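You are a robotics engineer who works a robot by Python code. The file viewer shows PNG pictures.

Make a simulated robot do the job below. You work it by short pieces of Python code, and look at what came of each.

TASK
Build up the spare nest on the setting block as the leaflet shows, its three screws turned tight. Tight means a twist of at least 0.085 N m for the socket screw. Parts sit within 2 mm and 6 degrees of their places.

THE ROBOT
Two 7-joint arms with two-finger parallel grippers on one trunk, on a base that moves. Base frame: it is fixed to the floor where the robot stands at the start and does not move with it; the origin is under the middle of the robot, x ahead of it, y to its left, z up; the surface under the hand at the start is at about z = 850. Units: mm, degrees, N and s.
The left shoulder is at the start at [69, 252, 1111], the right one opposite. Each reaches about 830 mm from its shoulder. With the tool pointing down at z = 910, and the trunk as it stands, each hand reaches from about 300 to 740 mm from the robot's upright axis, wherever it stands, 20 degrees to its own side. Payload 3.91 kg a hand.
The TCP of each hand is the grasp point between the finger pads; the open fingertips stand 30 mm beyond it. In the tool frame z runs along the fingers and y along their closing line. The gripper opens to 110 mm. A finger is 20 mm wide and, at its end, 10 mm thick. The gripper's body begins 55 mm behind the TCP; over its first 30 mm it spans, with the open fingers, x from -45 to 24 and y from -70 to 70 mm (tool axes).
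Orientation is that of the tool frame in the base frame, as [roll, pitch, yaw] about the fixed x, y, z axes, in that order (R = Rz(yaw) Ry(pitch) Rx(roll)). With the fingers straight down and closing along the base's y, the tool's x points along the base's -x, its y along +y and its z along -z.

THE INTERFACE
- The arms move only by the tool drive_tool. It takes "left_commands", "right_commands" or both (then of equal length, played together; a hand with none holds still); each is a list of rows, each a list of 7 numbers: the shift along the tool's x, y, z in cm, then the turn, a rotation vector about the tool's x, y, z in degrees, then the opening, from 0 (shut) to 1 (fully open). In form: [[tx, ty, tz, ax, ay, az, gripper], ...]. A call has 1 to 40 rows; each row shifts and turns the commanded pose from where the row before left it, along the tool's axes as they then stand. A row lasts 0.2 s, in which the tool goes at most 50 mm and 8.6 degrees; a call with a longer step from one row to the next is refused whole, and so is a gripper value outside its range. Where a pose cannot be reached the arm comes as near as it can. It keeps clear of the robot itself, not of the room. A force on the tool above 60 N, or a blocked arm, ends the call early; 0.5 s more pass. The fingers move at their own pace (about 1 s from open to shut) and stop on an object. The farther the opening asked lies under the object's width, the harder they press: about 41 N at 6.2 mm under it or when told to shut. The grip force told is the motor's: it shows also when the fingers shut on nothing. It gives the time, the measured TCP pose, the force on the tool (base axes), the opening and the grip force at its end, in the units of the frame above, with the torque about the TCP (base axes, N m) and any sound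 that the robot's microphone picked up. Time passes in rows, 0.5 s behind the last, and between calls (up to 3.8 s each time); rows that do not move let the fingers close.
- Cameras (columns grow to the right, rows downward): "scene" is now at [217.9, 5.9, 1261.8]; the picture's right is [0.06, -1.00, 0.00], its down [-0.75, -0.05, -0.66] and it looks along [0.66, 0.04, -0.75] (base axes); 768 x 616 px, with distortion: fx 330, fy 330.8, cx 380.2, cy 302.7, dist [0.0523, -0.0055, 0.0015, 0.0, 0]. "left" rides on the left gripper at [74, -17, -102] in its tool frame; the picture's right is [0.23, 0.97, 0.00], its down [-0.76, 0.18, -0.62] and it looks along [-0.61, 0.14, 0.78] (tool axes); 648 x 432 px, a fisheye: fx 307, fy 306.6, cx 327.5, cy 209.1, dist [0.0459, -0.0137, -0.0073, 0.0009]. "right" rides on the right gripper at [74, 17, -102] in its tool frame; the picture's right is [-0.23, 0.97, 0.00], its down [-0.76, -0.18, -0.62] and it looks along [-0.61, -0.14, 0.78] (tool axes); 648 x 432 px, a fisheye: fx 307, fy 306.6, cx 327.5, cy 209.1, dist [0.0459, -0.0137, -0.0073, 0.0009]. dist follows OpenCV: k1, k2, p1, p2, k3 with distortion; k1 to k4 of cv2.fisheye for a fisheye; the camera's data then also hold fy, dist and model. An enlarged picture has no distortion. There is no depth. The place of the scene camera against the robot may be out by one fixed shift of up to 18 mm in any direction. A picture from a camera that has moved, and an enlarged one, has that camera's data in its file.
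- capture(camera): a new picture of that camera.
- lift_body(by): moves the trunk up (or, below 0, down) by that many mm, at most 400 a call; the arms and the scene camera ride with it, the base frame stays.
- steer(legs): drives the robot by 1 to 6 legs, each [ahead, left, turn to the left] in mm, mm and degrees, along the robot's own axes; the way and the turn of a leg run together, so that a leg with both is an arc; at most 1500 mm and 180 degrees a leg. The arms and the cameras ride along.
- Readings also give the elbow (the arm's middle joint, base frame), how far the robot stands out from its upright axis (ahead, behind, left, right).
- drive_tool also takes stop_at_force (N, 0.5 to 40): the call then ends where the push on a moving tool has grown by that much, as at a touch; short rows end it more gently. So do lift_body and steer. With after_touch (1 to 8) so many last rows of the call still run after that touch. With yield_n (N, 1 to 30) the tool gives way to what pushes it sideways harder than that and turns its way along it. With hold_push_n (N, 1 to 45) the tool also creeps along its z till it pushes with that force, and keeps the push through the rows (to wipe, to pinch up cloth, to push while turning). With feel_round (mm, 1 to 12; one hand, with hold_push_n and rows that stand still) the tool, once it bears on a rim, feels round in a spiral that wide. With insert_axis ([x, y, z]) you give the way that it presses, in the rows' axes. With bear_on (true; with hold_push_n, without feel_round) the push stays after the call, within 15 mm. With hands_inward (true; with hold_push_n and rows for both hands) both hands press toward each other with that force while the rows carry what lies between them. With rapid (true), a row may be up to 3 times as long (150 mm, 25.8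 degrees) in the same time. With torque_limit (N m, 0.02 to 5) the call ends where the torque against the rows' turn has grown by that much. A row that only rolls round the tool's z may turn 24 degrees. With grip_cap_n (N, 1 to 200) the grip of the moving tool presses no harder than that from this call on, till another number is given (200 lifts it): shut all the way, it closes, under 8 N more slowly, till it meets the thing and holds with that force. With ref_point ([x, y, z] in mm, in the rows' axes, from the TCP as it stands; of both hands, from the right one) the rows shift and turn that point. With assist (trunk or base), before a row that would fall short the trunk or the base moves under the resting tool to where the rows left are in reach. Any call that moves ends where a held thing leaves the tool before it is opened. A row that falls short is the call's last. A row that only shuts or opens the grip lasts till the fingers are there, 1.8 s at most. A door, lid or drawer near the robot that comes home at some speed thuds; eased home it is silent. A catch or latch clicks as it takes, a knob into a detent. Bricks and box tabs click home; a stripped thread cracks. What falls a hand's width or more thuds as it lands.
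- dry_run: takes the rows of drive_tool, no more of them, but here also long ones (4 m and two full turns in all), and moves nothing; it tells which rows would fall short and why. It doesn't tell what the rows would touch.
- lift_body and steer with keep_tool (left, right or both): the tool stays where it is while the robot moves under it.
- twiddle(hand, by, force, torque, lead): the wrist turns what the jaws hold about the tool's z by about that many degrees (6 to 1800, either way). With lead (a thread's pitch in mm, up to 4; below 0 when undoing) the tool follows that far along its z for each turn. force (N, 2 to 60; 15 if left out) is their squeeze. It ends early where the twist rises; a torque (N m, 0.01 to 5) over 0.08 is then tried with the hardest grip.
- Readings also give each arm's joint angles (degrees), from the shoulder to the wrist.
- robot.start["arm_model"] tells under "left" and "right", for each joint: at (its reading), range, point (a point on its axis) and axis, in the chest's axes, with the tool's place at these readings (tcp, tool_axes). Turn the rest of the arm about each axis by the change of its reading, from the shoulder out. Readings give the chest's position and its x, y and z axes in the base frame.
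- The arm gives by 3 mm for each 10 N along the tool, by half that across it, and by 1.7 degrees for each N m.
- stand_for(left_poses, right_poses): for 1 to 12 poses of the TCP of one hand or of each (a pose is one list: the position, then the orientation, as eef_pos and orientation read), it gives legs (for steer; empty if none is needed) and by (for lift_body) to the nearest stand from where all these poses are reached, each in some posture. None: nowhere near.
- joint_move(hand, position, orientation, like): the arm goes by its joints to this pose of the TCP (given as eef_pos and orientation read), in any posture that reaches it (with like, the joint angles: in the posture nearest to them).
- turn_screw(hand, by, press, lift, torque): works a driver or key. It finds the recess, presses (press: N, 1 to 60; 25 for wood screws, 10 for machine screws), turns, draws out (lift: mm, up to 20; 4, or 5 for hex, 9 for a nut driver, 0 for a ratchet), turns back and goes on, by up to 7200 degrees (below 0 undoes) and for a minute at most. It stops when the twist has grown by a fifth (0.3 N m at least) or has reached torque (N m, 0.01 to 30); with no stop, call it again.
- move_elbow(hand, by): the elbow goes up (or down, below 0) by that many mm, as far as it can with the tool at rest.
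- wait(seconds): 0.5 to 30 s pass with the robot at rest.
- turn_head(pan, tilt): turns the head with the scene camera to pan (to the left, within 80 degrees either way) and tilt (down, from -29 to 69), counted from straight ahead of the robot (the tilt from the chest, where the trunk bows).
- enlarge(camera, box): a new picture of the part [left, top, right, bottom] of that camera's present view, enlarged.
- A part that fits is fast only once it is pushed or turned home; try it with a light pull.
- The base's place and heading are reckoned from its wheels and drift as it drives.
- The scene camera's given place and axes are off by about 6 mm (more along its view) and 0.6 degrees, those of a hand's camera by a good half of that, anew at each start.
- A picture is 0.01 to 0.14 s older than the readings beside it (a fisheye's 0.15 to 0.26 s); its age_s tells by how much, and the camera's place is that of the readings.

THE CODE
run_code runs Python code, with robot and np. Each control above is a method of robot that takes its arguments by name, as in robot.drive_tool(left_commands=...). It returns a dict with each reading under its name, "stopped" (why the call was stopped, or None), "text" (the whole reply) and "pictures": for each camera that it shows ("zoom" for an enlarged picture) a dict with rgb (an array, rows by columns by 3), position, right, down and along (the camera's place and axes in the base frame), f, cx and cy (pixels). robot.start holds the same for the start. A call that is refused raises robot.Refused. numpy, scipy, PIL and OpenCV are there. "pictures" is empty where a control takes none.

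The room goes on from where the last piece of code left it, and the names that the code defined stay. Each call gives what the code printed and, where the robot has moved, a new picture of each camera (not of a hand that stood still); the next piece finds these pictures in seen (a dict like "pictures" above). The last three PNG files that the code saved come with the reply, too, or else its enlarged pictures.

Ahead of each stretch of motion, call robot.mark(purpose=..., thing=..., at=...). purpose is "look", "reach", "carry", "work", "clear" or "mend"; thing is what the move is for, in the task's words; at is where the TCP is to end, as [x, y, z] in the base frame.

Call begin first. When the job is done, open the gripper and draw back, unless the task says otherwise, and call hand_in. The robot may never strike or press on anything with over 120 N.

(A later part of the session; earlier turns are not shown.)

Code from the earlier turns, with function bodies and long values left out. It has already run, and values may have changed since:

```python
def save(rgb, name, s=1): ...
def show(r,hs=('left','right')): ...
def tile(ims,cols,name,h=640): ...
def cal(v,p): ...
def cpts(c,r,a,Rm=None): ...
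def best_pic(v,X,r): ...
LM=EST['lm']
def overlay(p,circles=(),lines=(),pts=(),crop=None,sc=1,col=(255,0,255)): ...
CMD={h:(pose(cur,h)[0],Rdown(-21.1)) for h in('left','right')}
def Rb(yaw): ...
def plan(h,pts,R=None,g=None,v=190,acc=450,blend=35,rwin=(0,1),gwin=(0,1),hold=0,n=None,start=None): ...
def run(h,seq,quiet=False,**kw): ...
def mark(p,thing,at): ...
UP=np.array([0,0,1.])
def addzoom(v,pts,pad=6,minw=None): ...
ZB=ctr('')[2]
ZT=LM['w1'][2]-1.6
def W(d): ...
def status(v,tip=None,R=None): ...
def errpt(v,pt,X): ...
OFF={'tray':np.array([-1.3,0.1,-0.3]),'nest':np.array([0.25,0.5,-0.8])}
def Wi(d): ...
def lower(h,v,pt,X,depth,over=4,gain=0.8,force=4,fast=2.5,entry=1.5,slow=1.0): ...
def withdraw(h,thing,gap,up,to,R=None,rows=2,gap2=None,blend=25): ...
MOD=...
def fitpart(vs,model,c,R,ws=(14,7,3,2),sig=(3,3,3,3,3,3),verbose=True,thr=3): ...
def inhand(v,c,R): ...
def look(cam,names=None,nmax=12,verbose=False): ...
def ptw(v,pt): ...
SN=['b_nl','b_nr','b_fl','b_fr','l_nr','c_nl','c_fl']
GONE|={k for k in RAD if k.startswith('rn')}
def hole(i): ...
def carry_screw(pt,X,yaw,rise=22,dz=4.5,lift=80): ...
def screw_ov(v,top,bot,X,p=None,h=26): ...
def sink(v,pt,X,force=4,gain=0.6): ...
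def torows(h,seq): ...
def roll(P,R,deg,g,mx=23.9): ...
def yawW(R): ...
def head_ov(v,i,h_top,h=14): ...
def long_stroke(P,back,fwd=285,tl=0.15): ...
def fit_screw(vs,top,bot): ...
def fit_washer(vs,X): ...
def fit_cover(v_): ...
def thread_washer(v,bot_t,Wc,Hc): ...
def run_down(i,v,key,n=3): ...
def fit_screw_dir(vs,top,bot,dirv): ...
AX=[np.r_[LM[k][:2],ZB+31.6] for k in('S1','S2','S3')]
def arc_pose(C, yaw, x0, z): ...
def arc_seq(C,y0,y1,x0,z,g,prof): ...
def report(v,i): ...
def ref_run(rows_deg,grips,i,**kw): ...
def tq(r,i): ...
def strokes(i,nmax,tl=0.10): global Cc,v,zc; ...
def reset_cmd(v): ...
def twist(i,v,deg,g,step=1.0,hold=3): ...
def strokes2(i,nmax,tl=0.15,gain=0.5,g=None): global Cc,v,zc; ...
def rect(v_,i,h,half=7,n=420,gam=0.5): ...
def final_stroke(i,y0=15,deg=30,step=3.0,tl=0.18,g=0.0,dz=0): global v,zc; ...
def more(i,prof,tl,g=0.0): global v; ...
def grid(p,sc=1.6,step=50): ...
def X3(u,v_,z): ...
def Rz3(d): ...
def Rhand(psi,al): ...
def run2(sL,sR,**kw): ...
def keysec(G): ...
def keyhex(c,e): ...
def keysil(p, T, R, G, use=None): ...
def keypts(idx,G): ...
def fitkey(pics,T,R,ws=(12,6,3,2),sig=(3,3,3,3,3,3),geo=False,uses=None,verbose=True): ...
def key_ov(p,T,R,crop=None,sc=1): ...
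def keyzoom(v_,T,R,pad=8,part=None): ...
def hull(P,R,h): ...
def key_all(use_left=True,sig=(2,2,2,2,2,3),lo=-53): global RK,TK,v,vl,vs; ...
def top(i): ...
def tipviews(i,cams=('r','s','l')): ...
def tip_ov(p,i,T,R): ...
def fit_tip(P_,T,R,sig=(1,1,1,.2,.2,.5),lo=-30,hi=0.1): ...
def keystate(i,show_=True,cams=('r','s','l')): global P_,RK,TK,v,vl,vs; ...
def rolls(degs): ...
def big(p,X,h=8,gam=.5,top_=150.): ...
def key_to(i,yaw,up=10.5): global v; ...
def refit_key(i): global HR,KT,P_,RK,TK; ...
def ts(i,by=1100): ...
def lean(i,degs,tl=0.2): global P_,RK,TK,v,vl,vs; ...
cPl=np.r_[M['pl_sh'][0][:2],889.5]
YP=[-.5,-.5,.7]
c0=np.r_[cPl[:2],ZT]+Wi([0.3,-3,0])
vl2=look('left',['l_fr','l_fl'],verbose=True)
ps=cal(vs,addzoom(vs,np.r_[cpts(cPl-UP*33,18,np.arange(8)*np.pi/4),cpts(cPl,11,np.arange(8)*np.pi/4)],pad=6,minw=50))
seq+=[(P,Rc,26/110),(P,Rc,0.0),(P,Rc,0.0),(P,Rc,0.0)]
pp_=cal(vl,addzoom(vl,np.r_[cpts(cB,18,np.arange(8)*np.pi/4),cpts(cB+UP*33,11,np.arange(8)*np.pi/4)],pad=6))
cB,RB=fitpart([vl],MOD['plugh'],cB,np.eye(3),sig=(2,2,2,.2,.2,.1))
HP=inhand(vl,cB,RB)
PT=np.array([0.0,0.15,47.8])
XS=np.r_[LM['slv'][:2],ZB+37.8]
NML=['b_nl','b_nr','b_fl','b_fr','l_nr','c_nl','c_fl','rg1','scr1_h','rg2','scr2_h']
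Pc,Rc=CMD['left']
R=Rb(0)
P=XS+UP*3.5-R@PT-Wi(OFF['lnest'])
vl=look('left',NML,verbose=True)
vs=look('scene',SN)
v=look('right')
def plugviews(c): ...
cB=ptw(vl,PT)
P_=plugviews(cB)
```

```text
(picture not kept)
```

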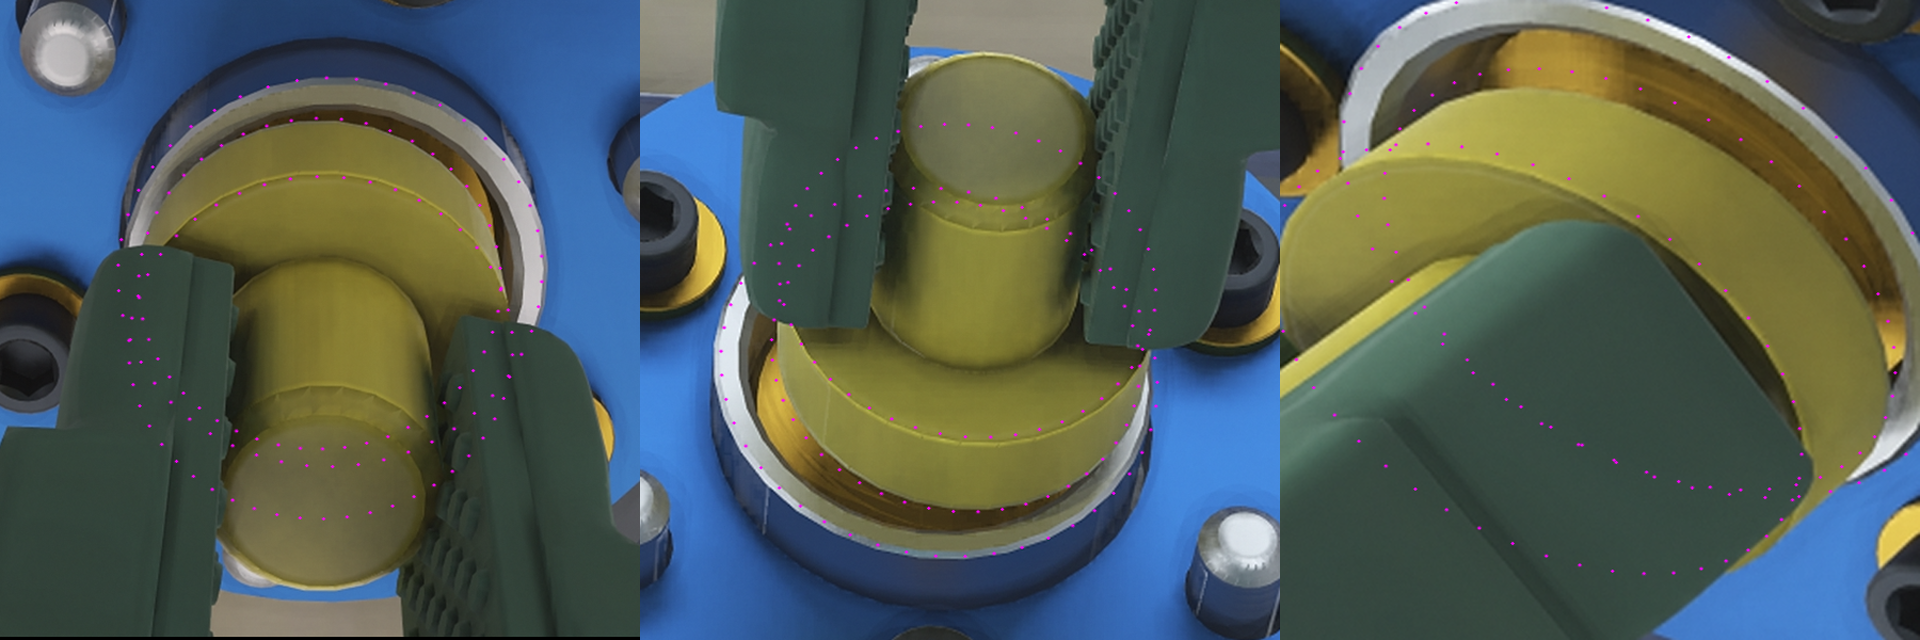

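```python
_look=look
def look(cam,names=None,nmax=12,verbose=False): return _look(cam,names or (NML if cam=='left' else None),nmax,verbose)
vl=lower('left',vl,PT,XS,depth=7.75,over=4,gain=0.95,force=4,fast=2.0,entry=1.5,slow=0.9)
vs=look('scene',SN);v=look('right')
cB=ptw(vl,PT);print('base height',cB[2]-ZB);P_=plugviews(cB)
tile([overlay(p,[(cB+UP*11.7,15.9),(XS,19.0)],crop=(cB+UP*8,28)) for p in P_],3,'t.png',640)
```

```text
stopped: stopped in row 14 (left hand): the force F [0.0, 0.0, 0.5] gap 16.6 []
   tip uvz [  1.08  -0.19 925.96] true-cmd [-0.14 -2.04  0.21] [-0.01  0.23 -0.24] 
   point error uvz [ 0.63  0.24 -8.15] tilt [-0.01  0.23]
base height 29.646535691511758
at 669 s; pictures: scene, left, a.png, t.png
```

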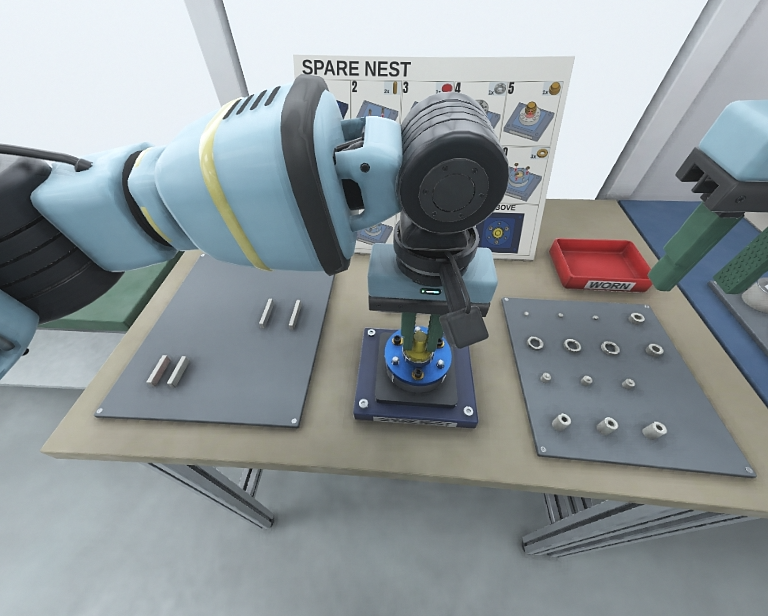

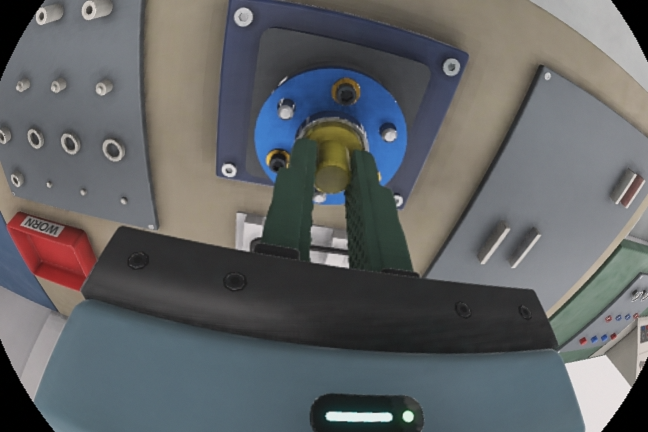

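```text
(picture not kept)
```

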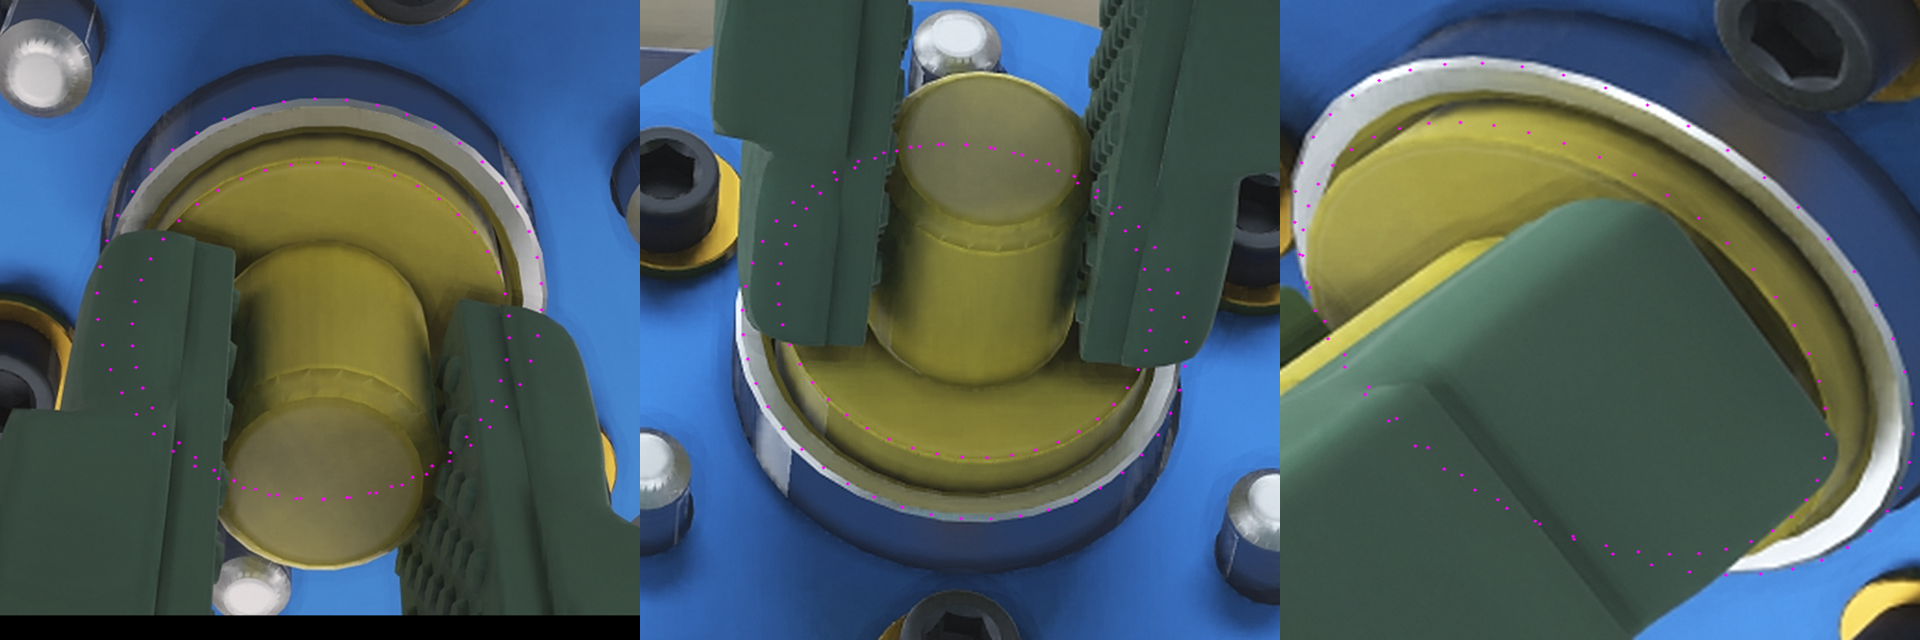

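```python
r=withdraw('left','yellow plug',36,55,X3(20,215,1055),gap2=60,blend=22);show(r,['left','right'])
vs=look('scene',SN);vl=look('left');v=look('right')
cN=np.r_[XS[:2],ZB+28]
pts=np.r_[cpts(cN-UP*28,52,np.arange(8)*np.pi/4),cpts(cN+UP*35,12,np.arange(8)*np.pi/4)]
P_=[cal(v_,addzoom(v_,pts,pad=3,minw=45)) for v_ in(vs,vl,v)]
lf=robot.enlarge(camera='scene',box=[392,195,540,258])['pictures']['zoom']['rgb']
cB,RB=fitpart([vs,vl,v],[(np.array([0,0,11.7]),15.9,None,(0,70)),(np.array([0,0,32.3]),9.0,YP,(180,60))],np.r_[XS[:2],ZB+30.05],np.eye(3),ws=(6,3,2),sig=(2,2,2,2,2,.1));print('plug base above block',cB[2]-ZB)
tile([p['rgb'] for p in P_],3,'t.png',520);save(lf,'b.png',1.5)
```

```text
t 671.6 stopped None
  left [688.1, 262.3, 1056.1] [-179.9, 0.0, 158.3] F [0.6, -0.5, 0.5] T [0.0, -0.03, -0.03] gap 60.3 gf 0.1 q [133.3, 41.1, -83.1, 106.7, 105.1, -102.0, 67.2]
  right [509.0, -133.0, 1075.4] [179.6, -0.2, -21.7] F [-0.6, -0.4, -0.3] T [-0.03, -0.01, -0.03] gap 40.7 gf 0.1 q [136.7, 52.3, -82.7, 111.6, -72.2, 105.5, 62.9]
   fit uvz [  0.54  -0.36 908.89] tilt(u,v) [-0.31 -0.81] yaw 21.71 inl 0.91
plug base above block 30.374878215521562
at 672 s; pictures: scene, left, a.png, t.png, b.png
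```

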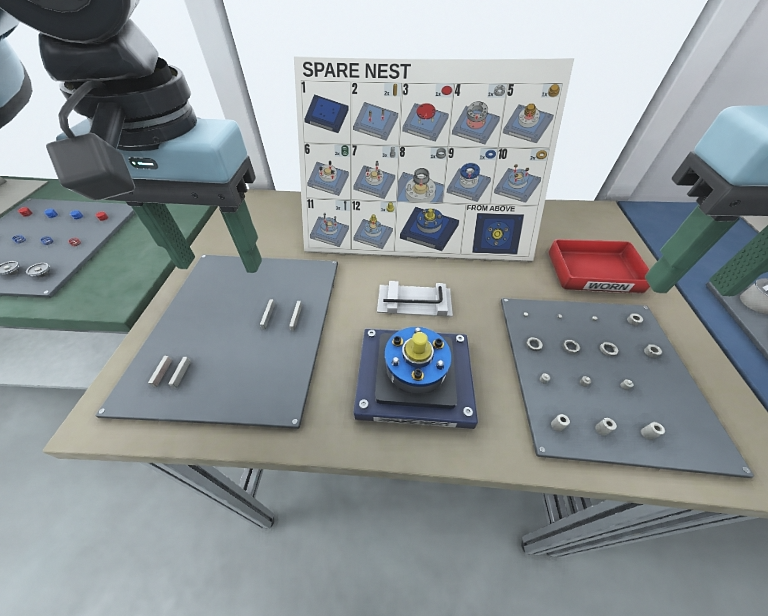

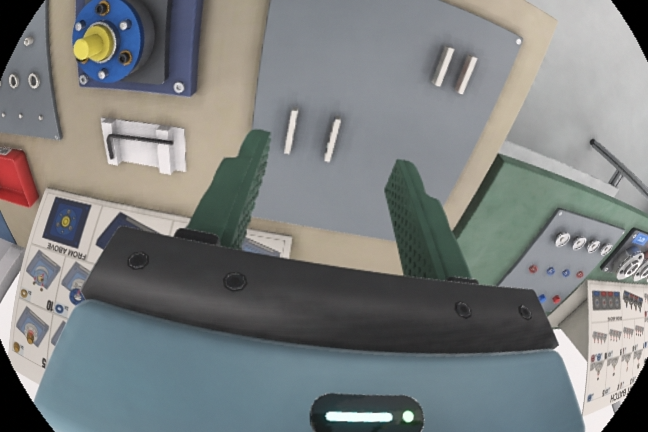

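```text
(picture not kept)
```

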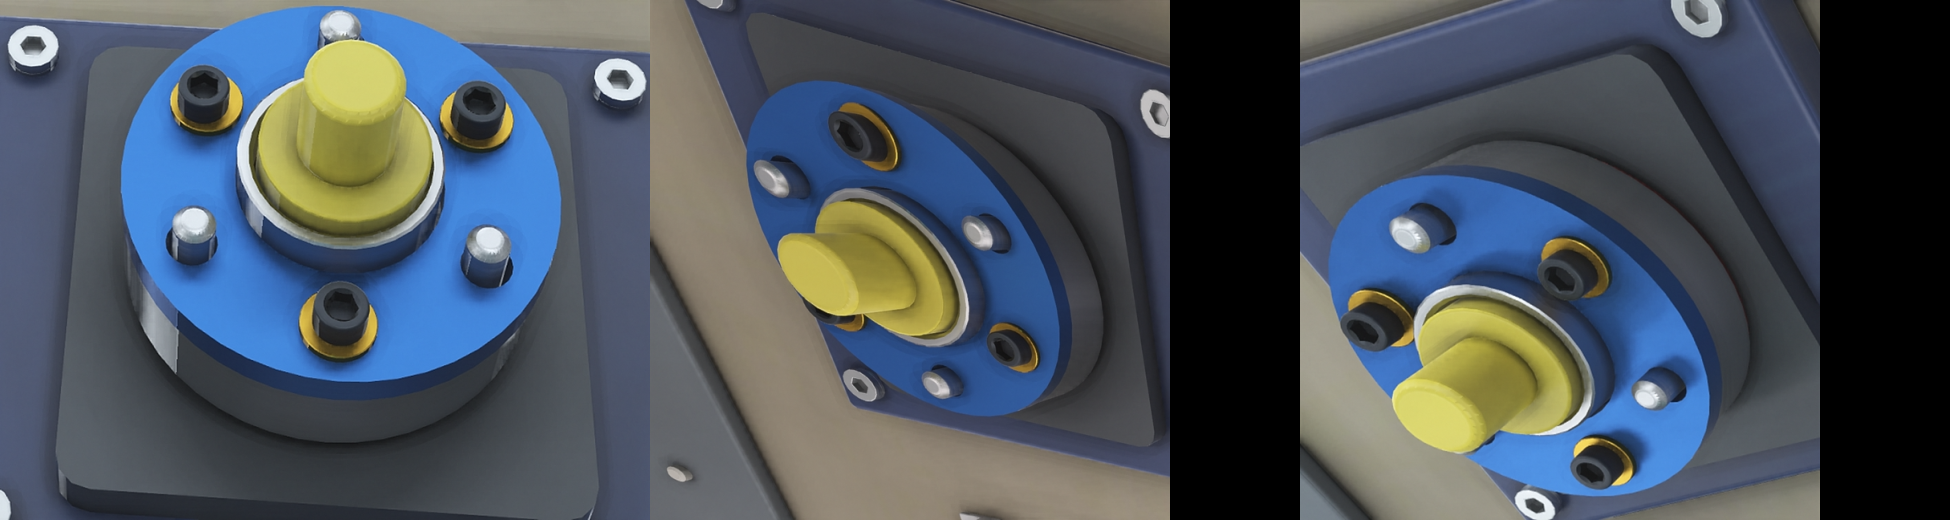

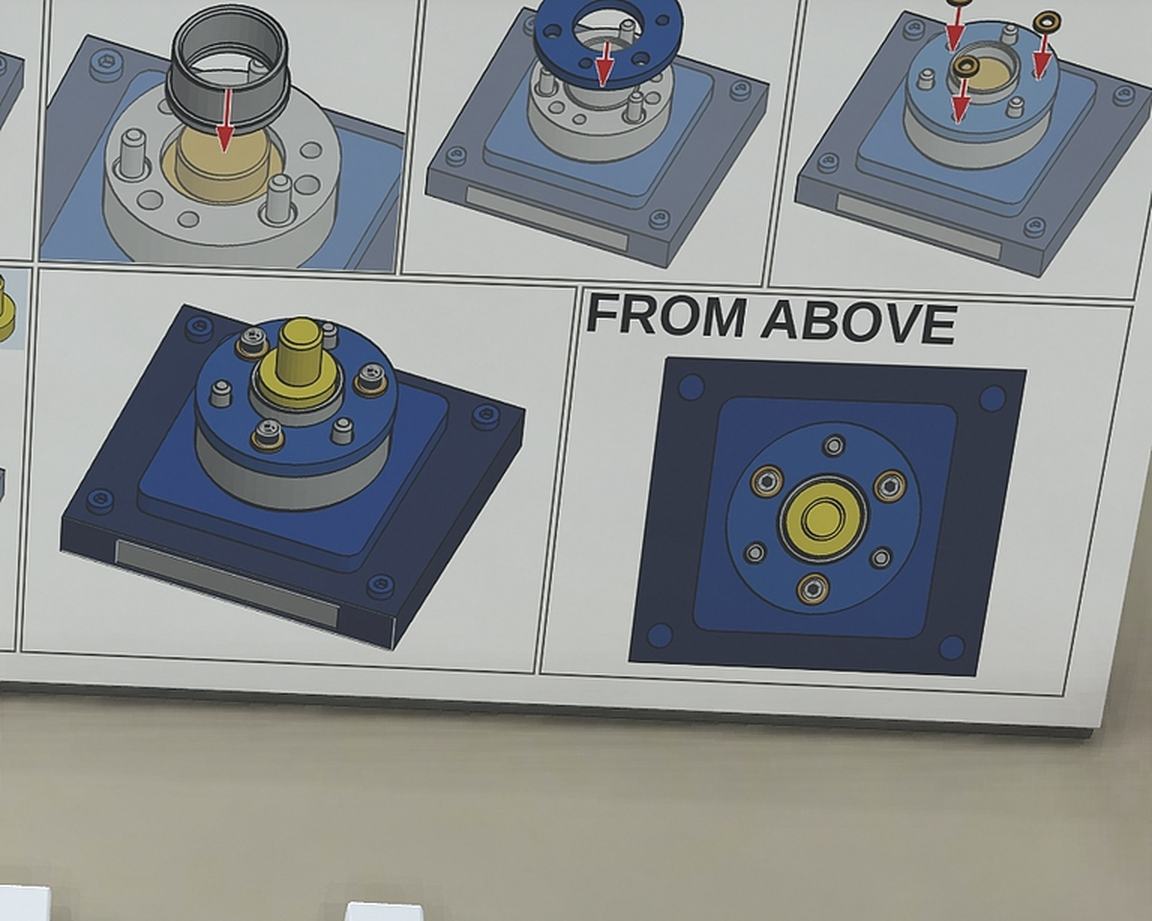

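```python
ims=[]
for i in range(3):
    for v_ in(vs,vl,v): addzoom(v_,cpts(top(i)-UP*3,10,np.arange(8)*np.pi/4),pad=3,minw=45)
    cw,_=fitpart([vs,vl,v],[(np.zeros(3),6.9,[-.6,-.2,.8],(0,85))],AX[i]-UP*0.8,np.eye(3),ws=(6,3,2),sig=(2,2,.3,.1,.1,.1),verbose=False)
    print(i,'washer off screw axis',W(cw-AX[i]))
    ims.append(overlay(best_pic(vs,top(i),8),[(top(i)-UP*.25,4.9),(top(i)-UP*5.9,5.0)],crop=(top(i)-UP*3,11)))
for a in(0,120,-120):
    c=X3(30*np.cos(np.radians(a)),30*np.sin(np.radians(a)),ZB+37.3)
    p=cal(vs,addzoom(vs,cpts(c-UP*3,10,np.arange(8)*np.pi/4),pad=3,minw=45));ims.append(overlay(p,[(c-UP*1,3.0),(c-UP*7.45,3.9)],crop=(c-UP*3,11)))
tile(ims,3,'t.png',420)
```

```text
0 washer off screw axis [ 0.35 -0.   -0.85]
1 washer off screw axis [ 0.28 -0.15 -0.18]
2 washer off screw axis [-0.19  0.17 -0.19]
at 672 s; pictures: t.png
```

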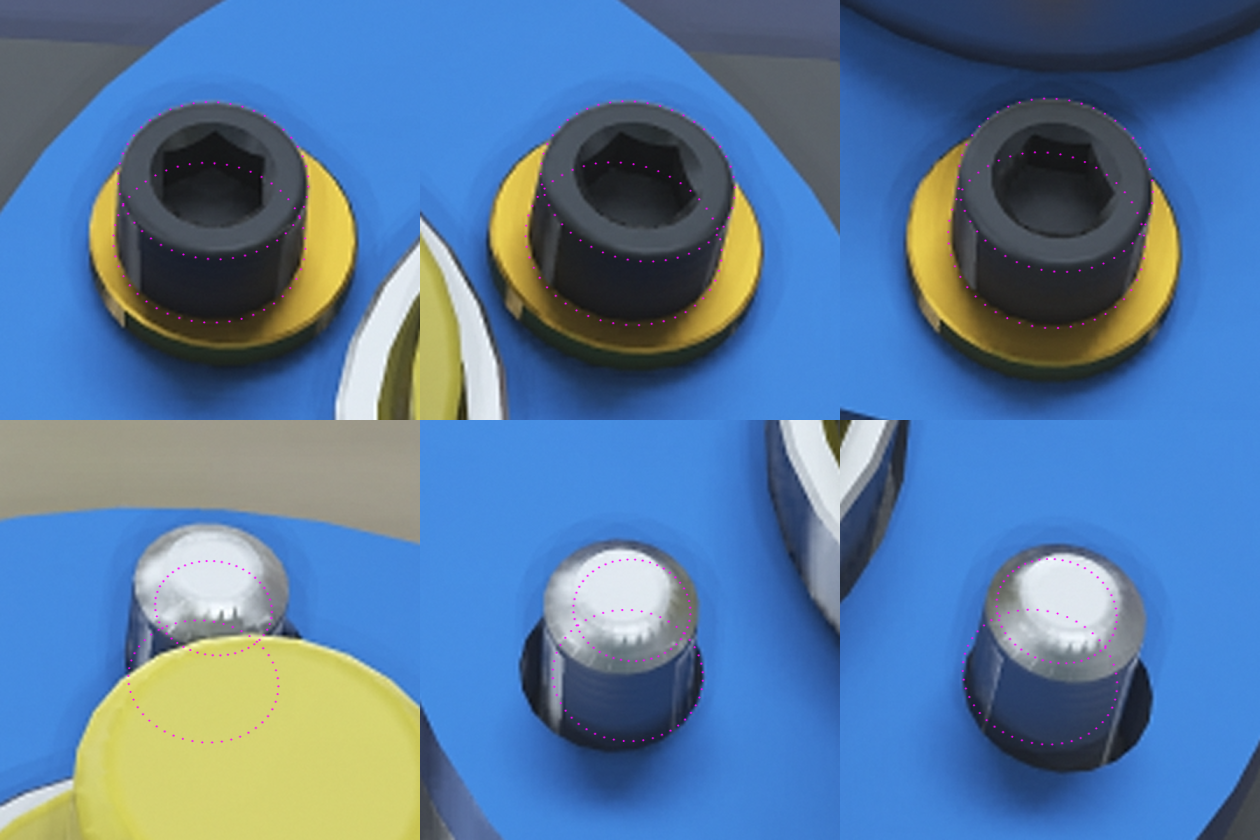

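Request:
hand_in()

```text
Handed in.
```

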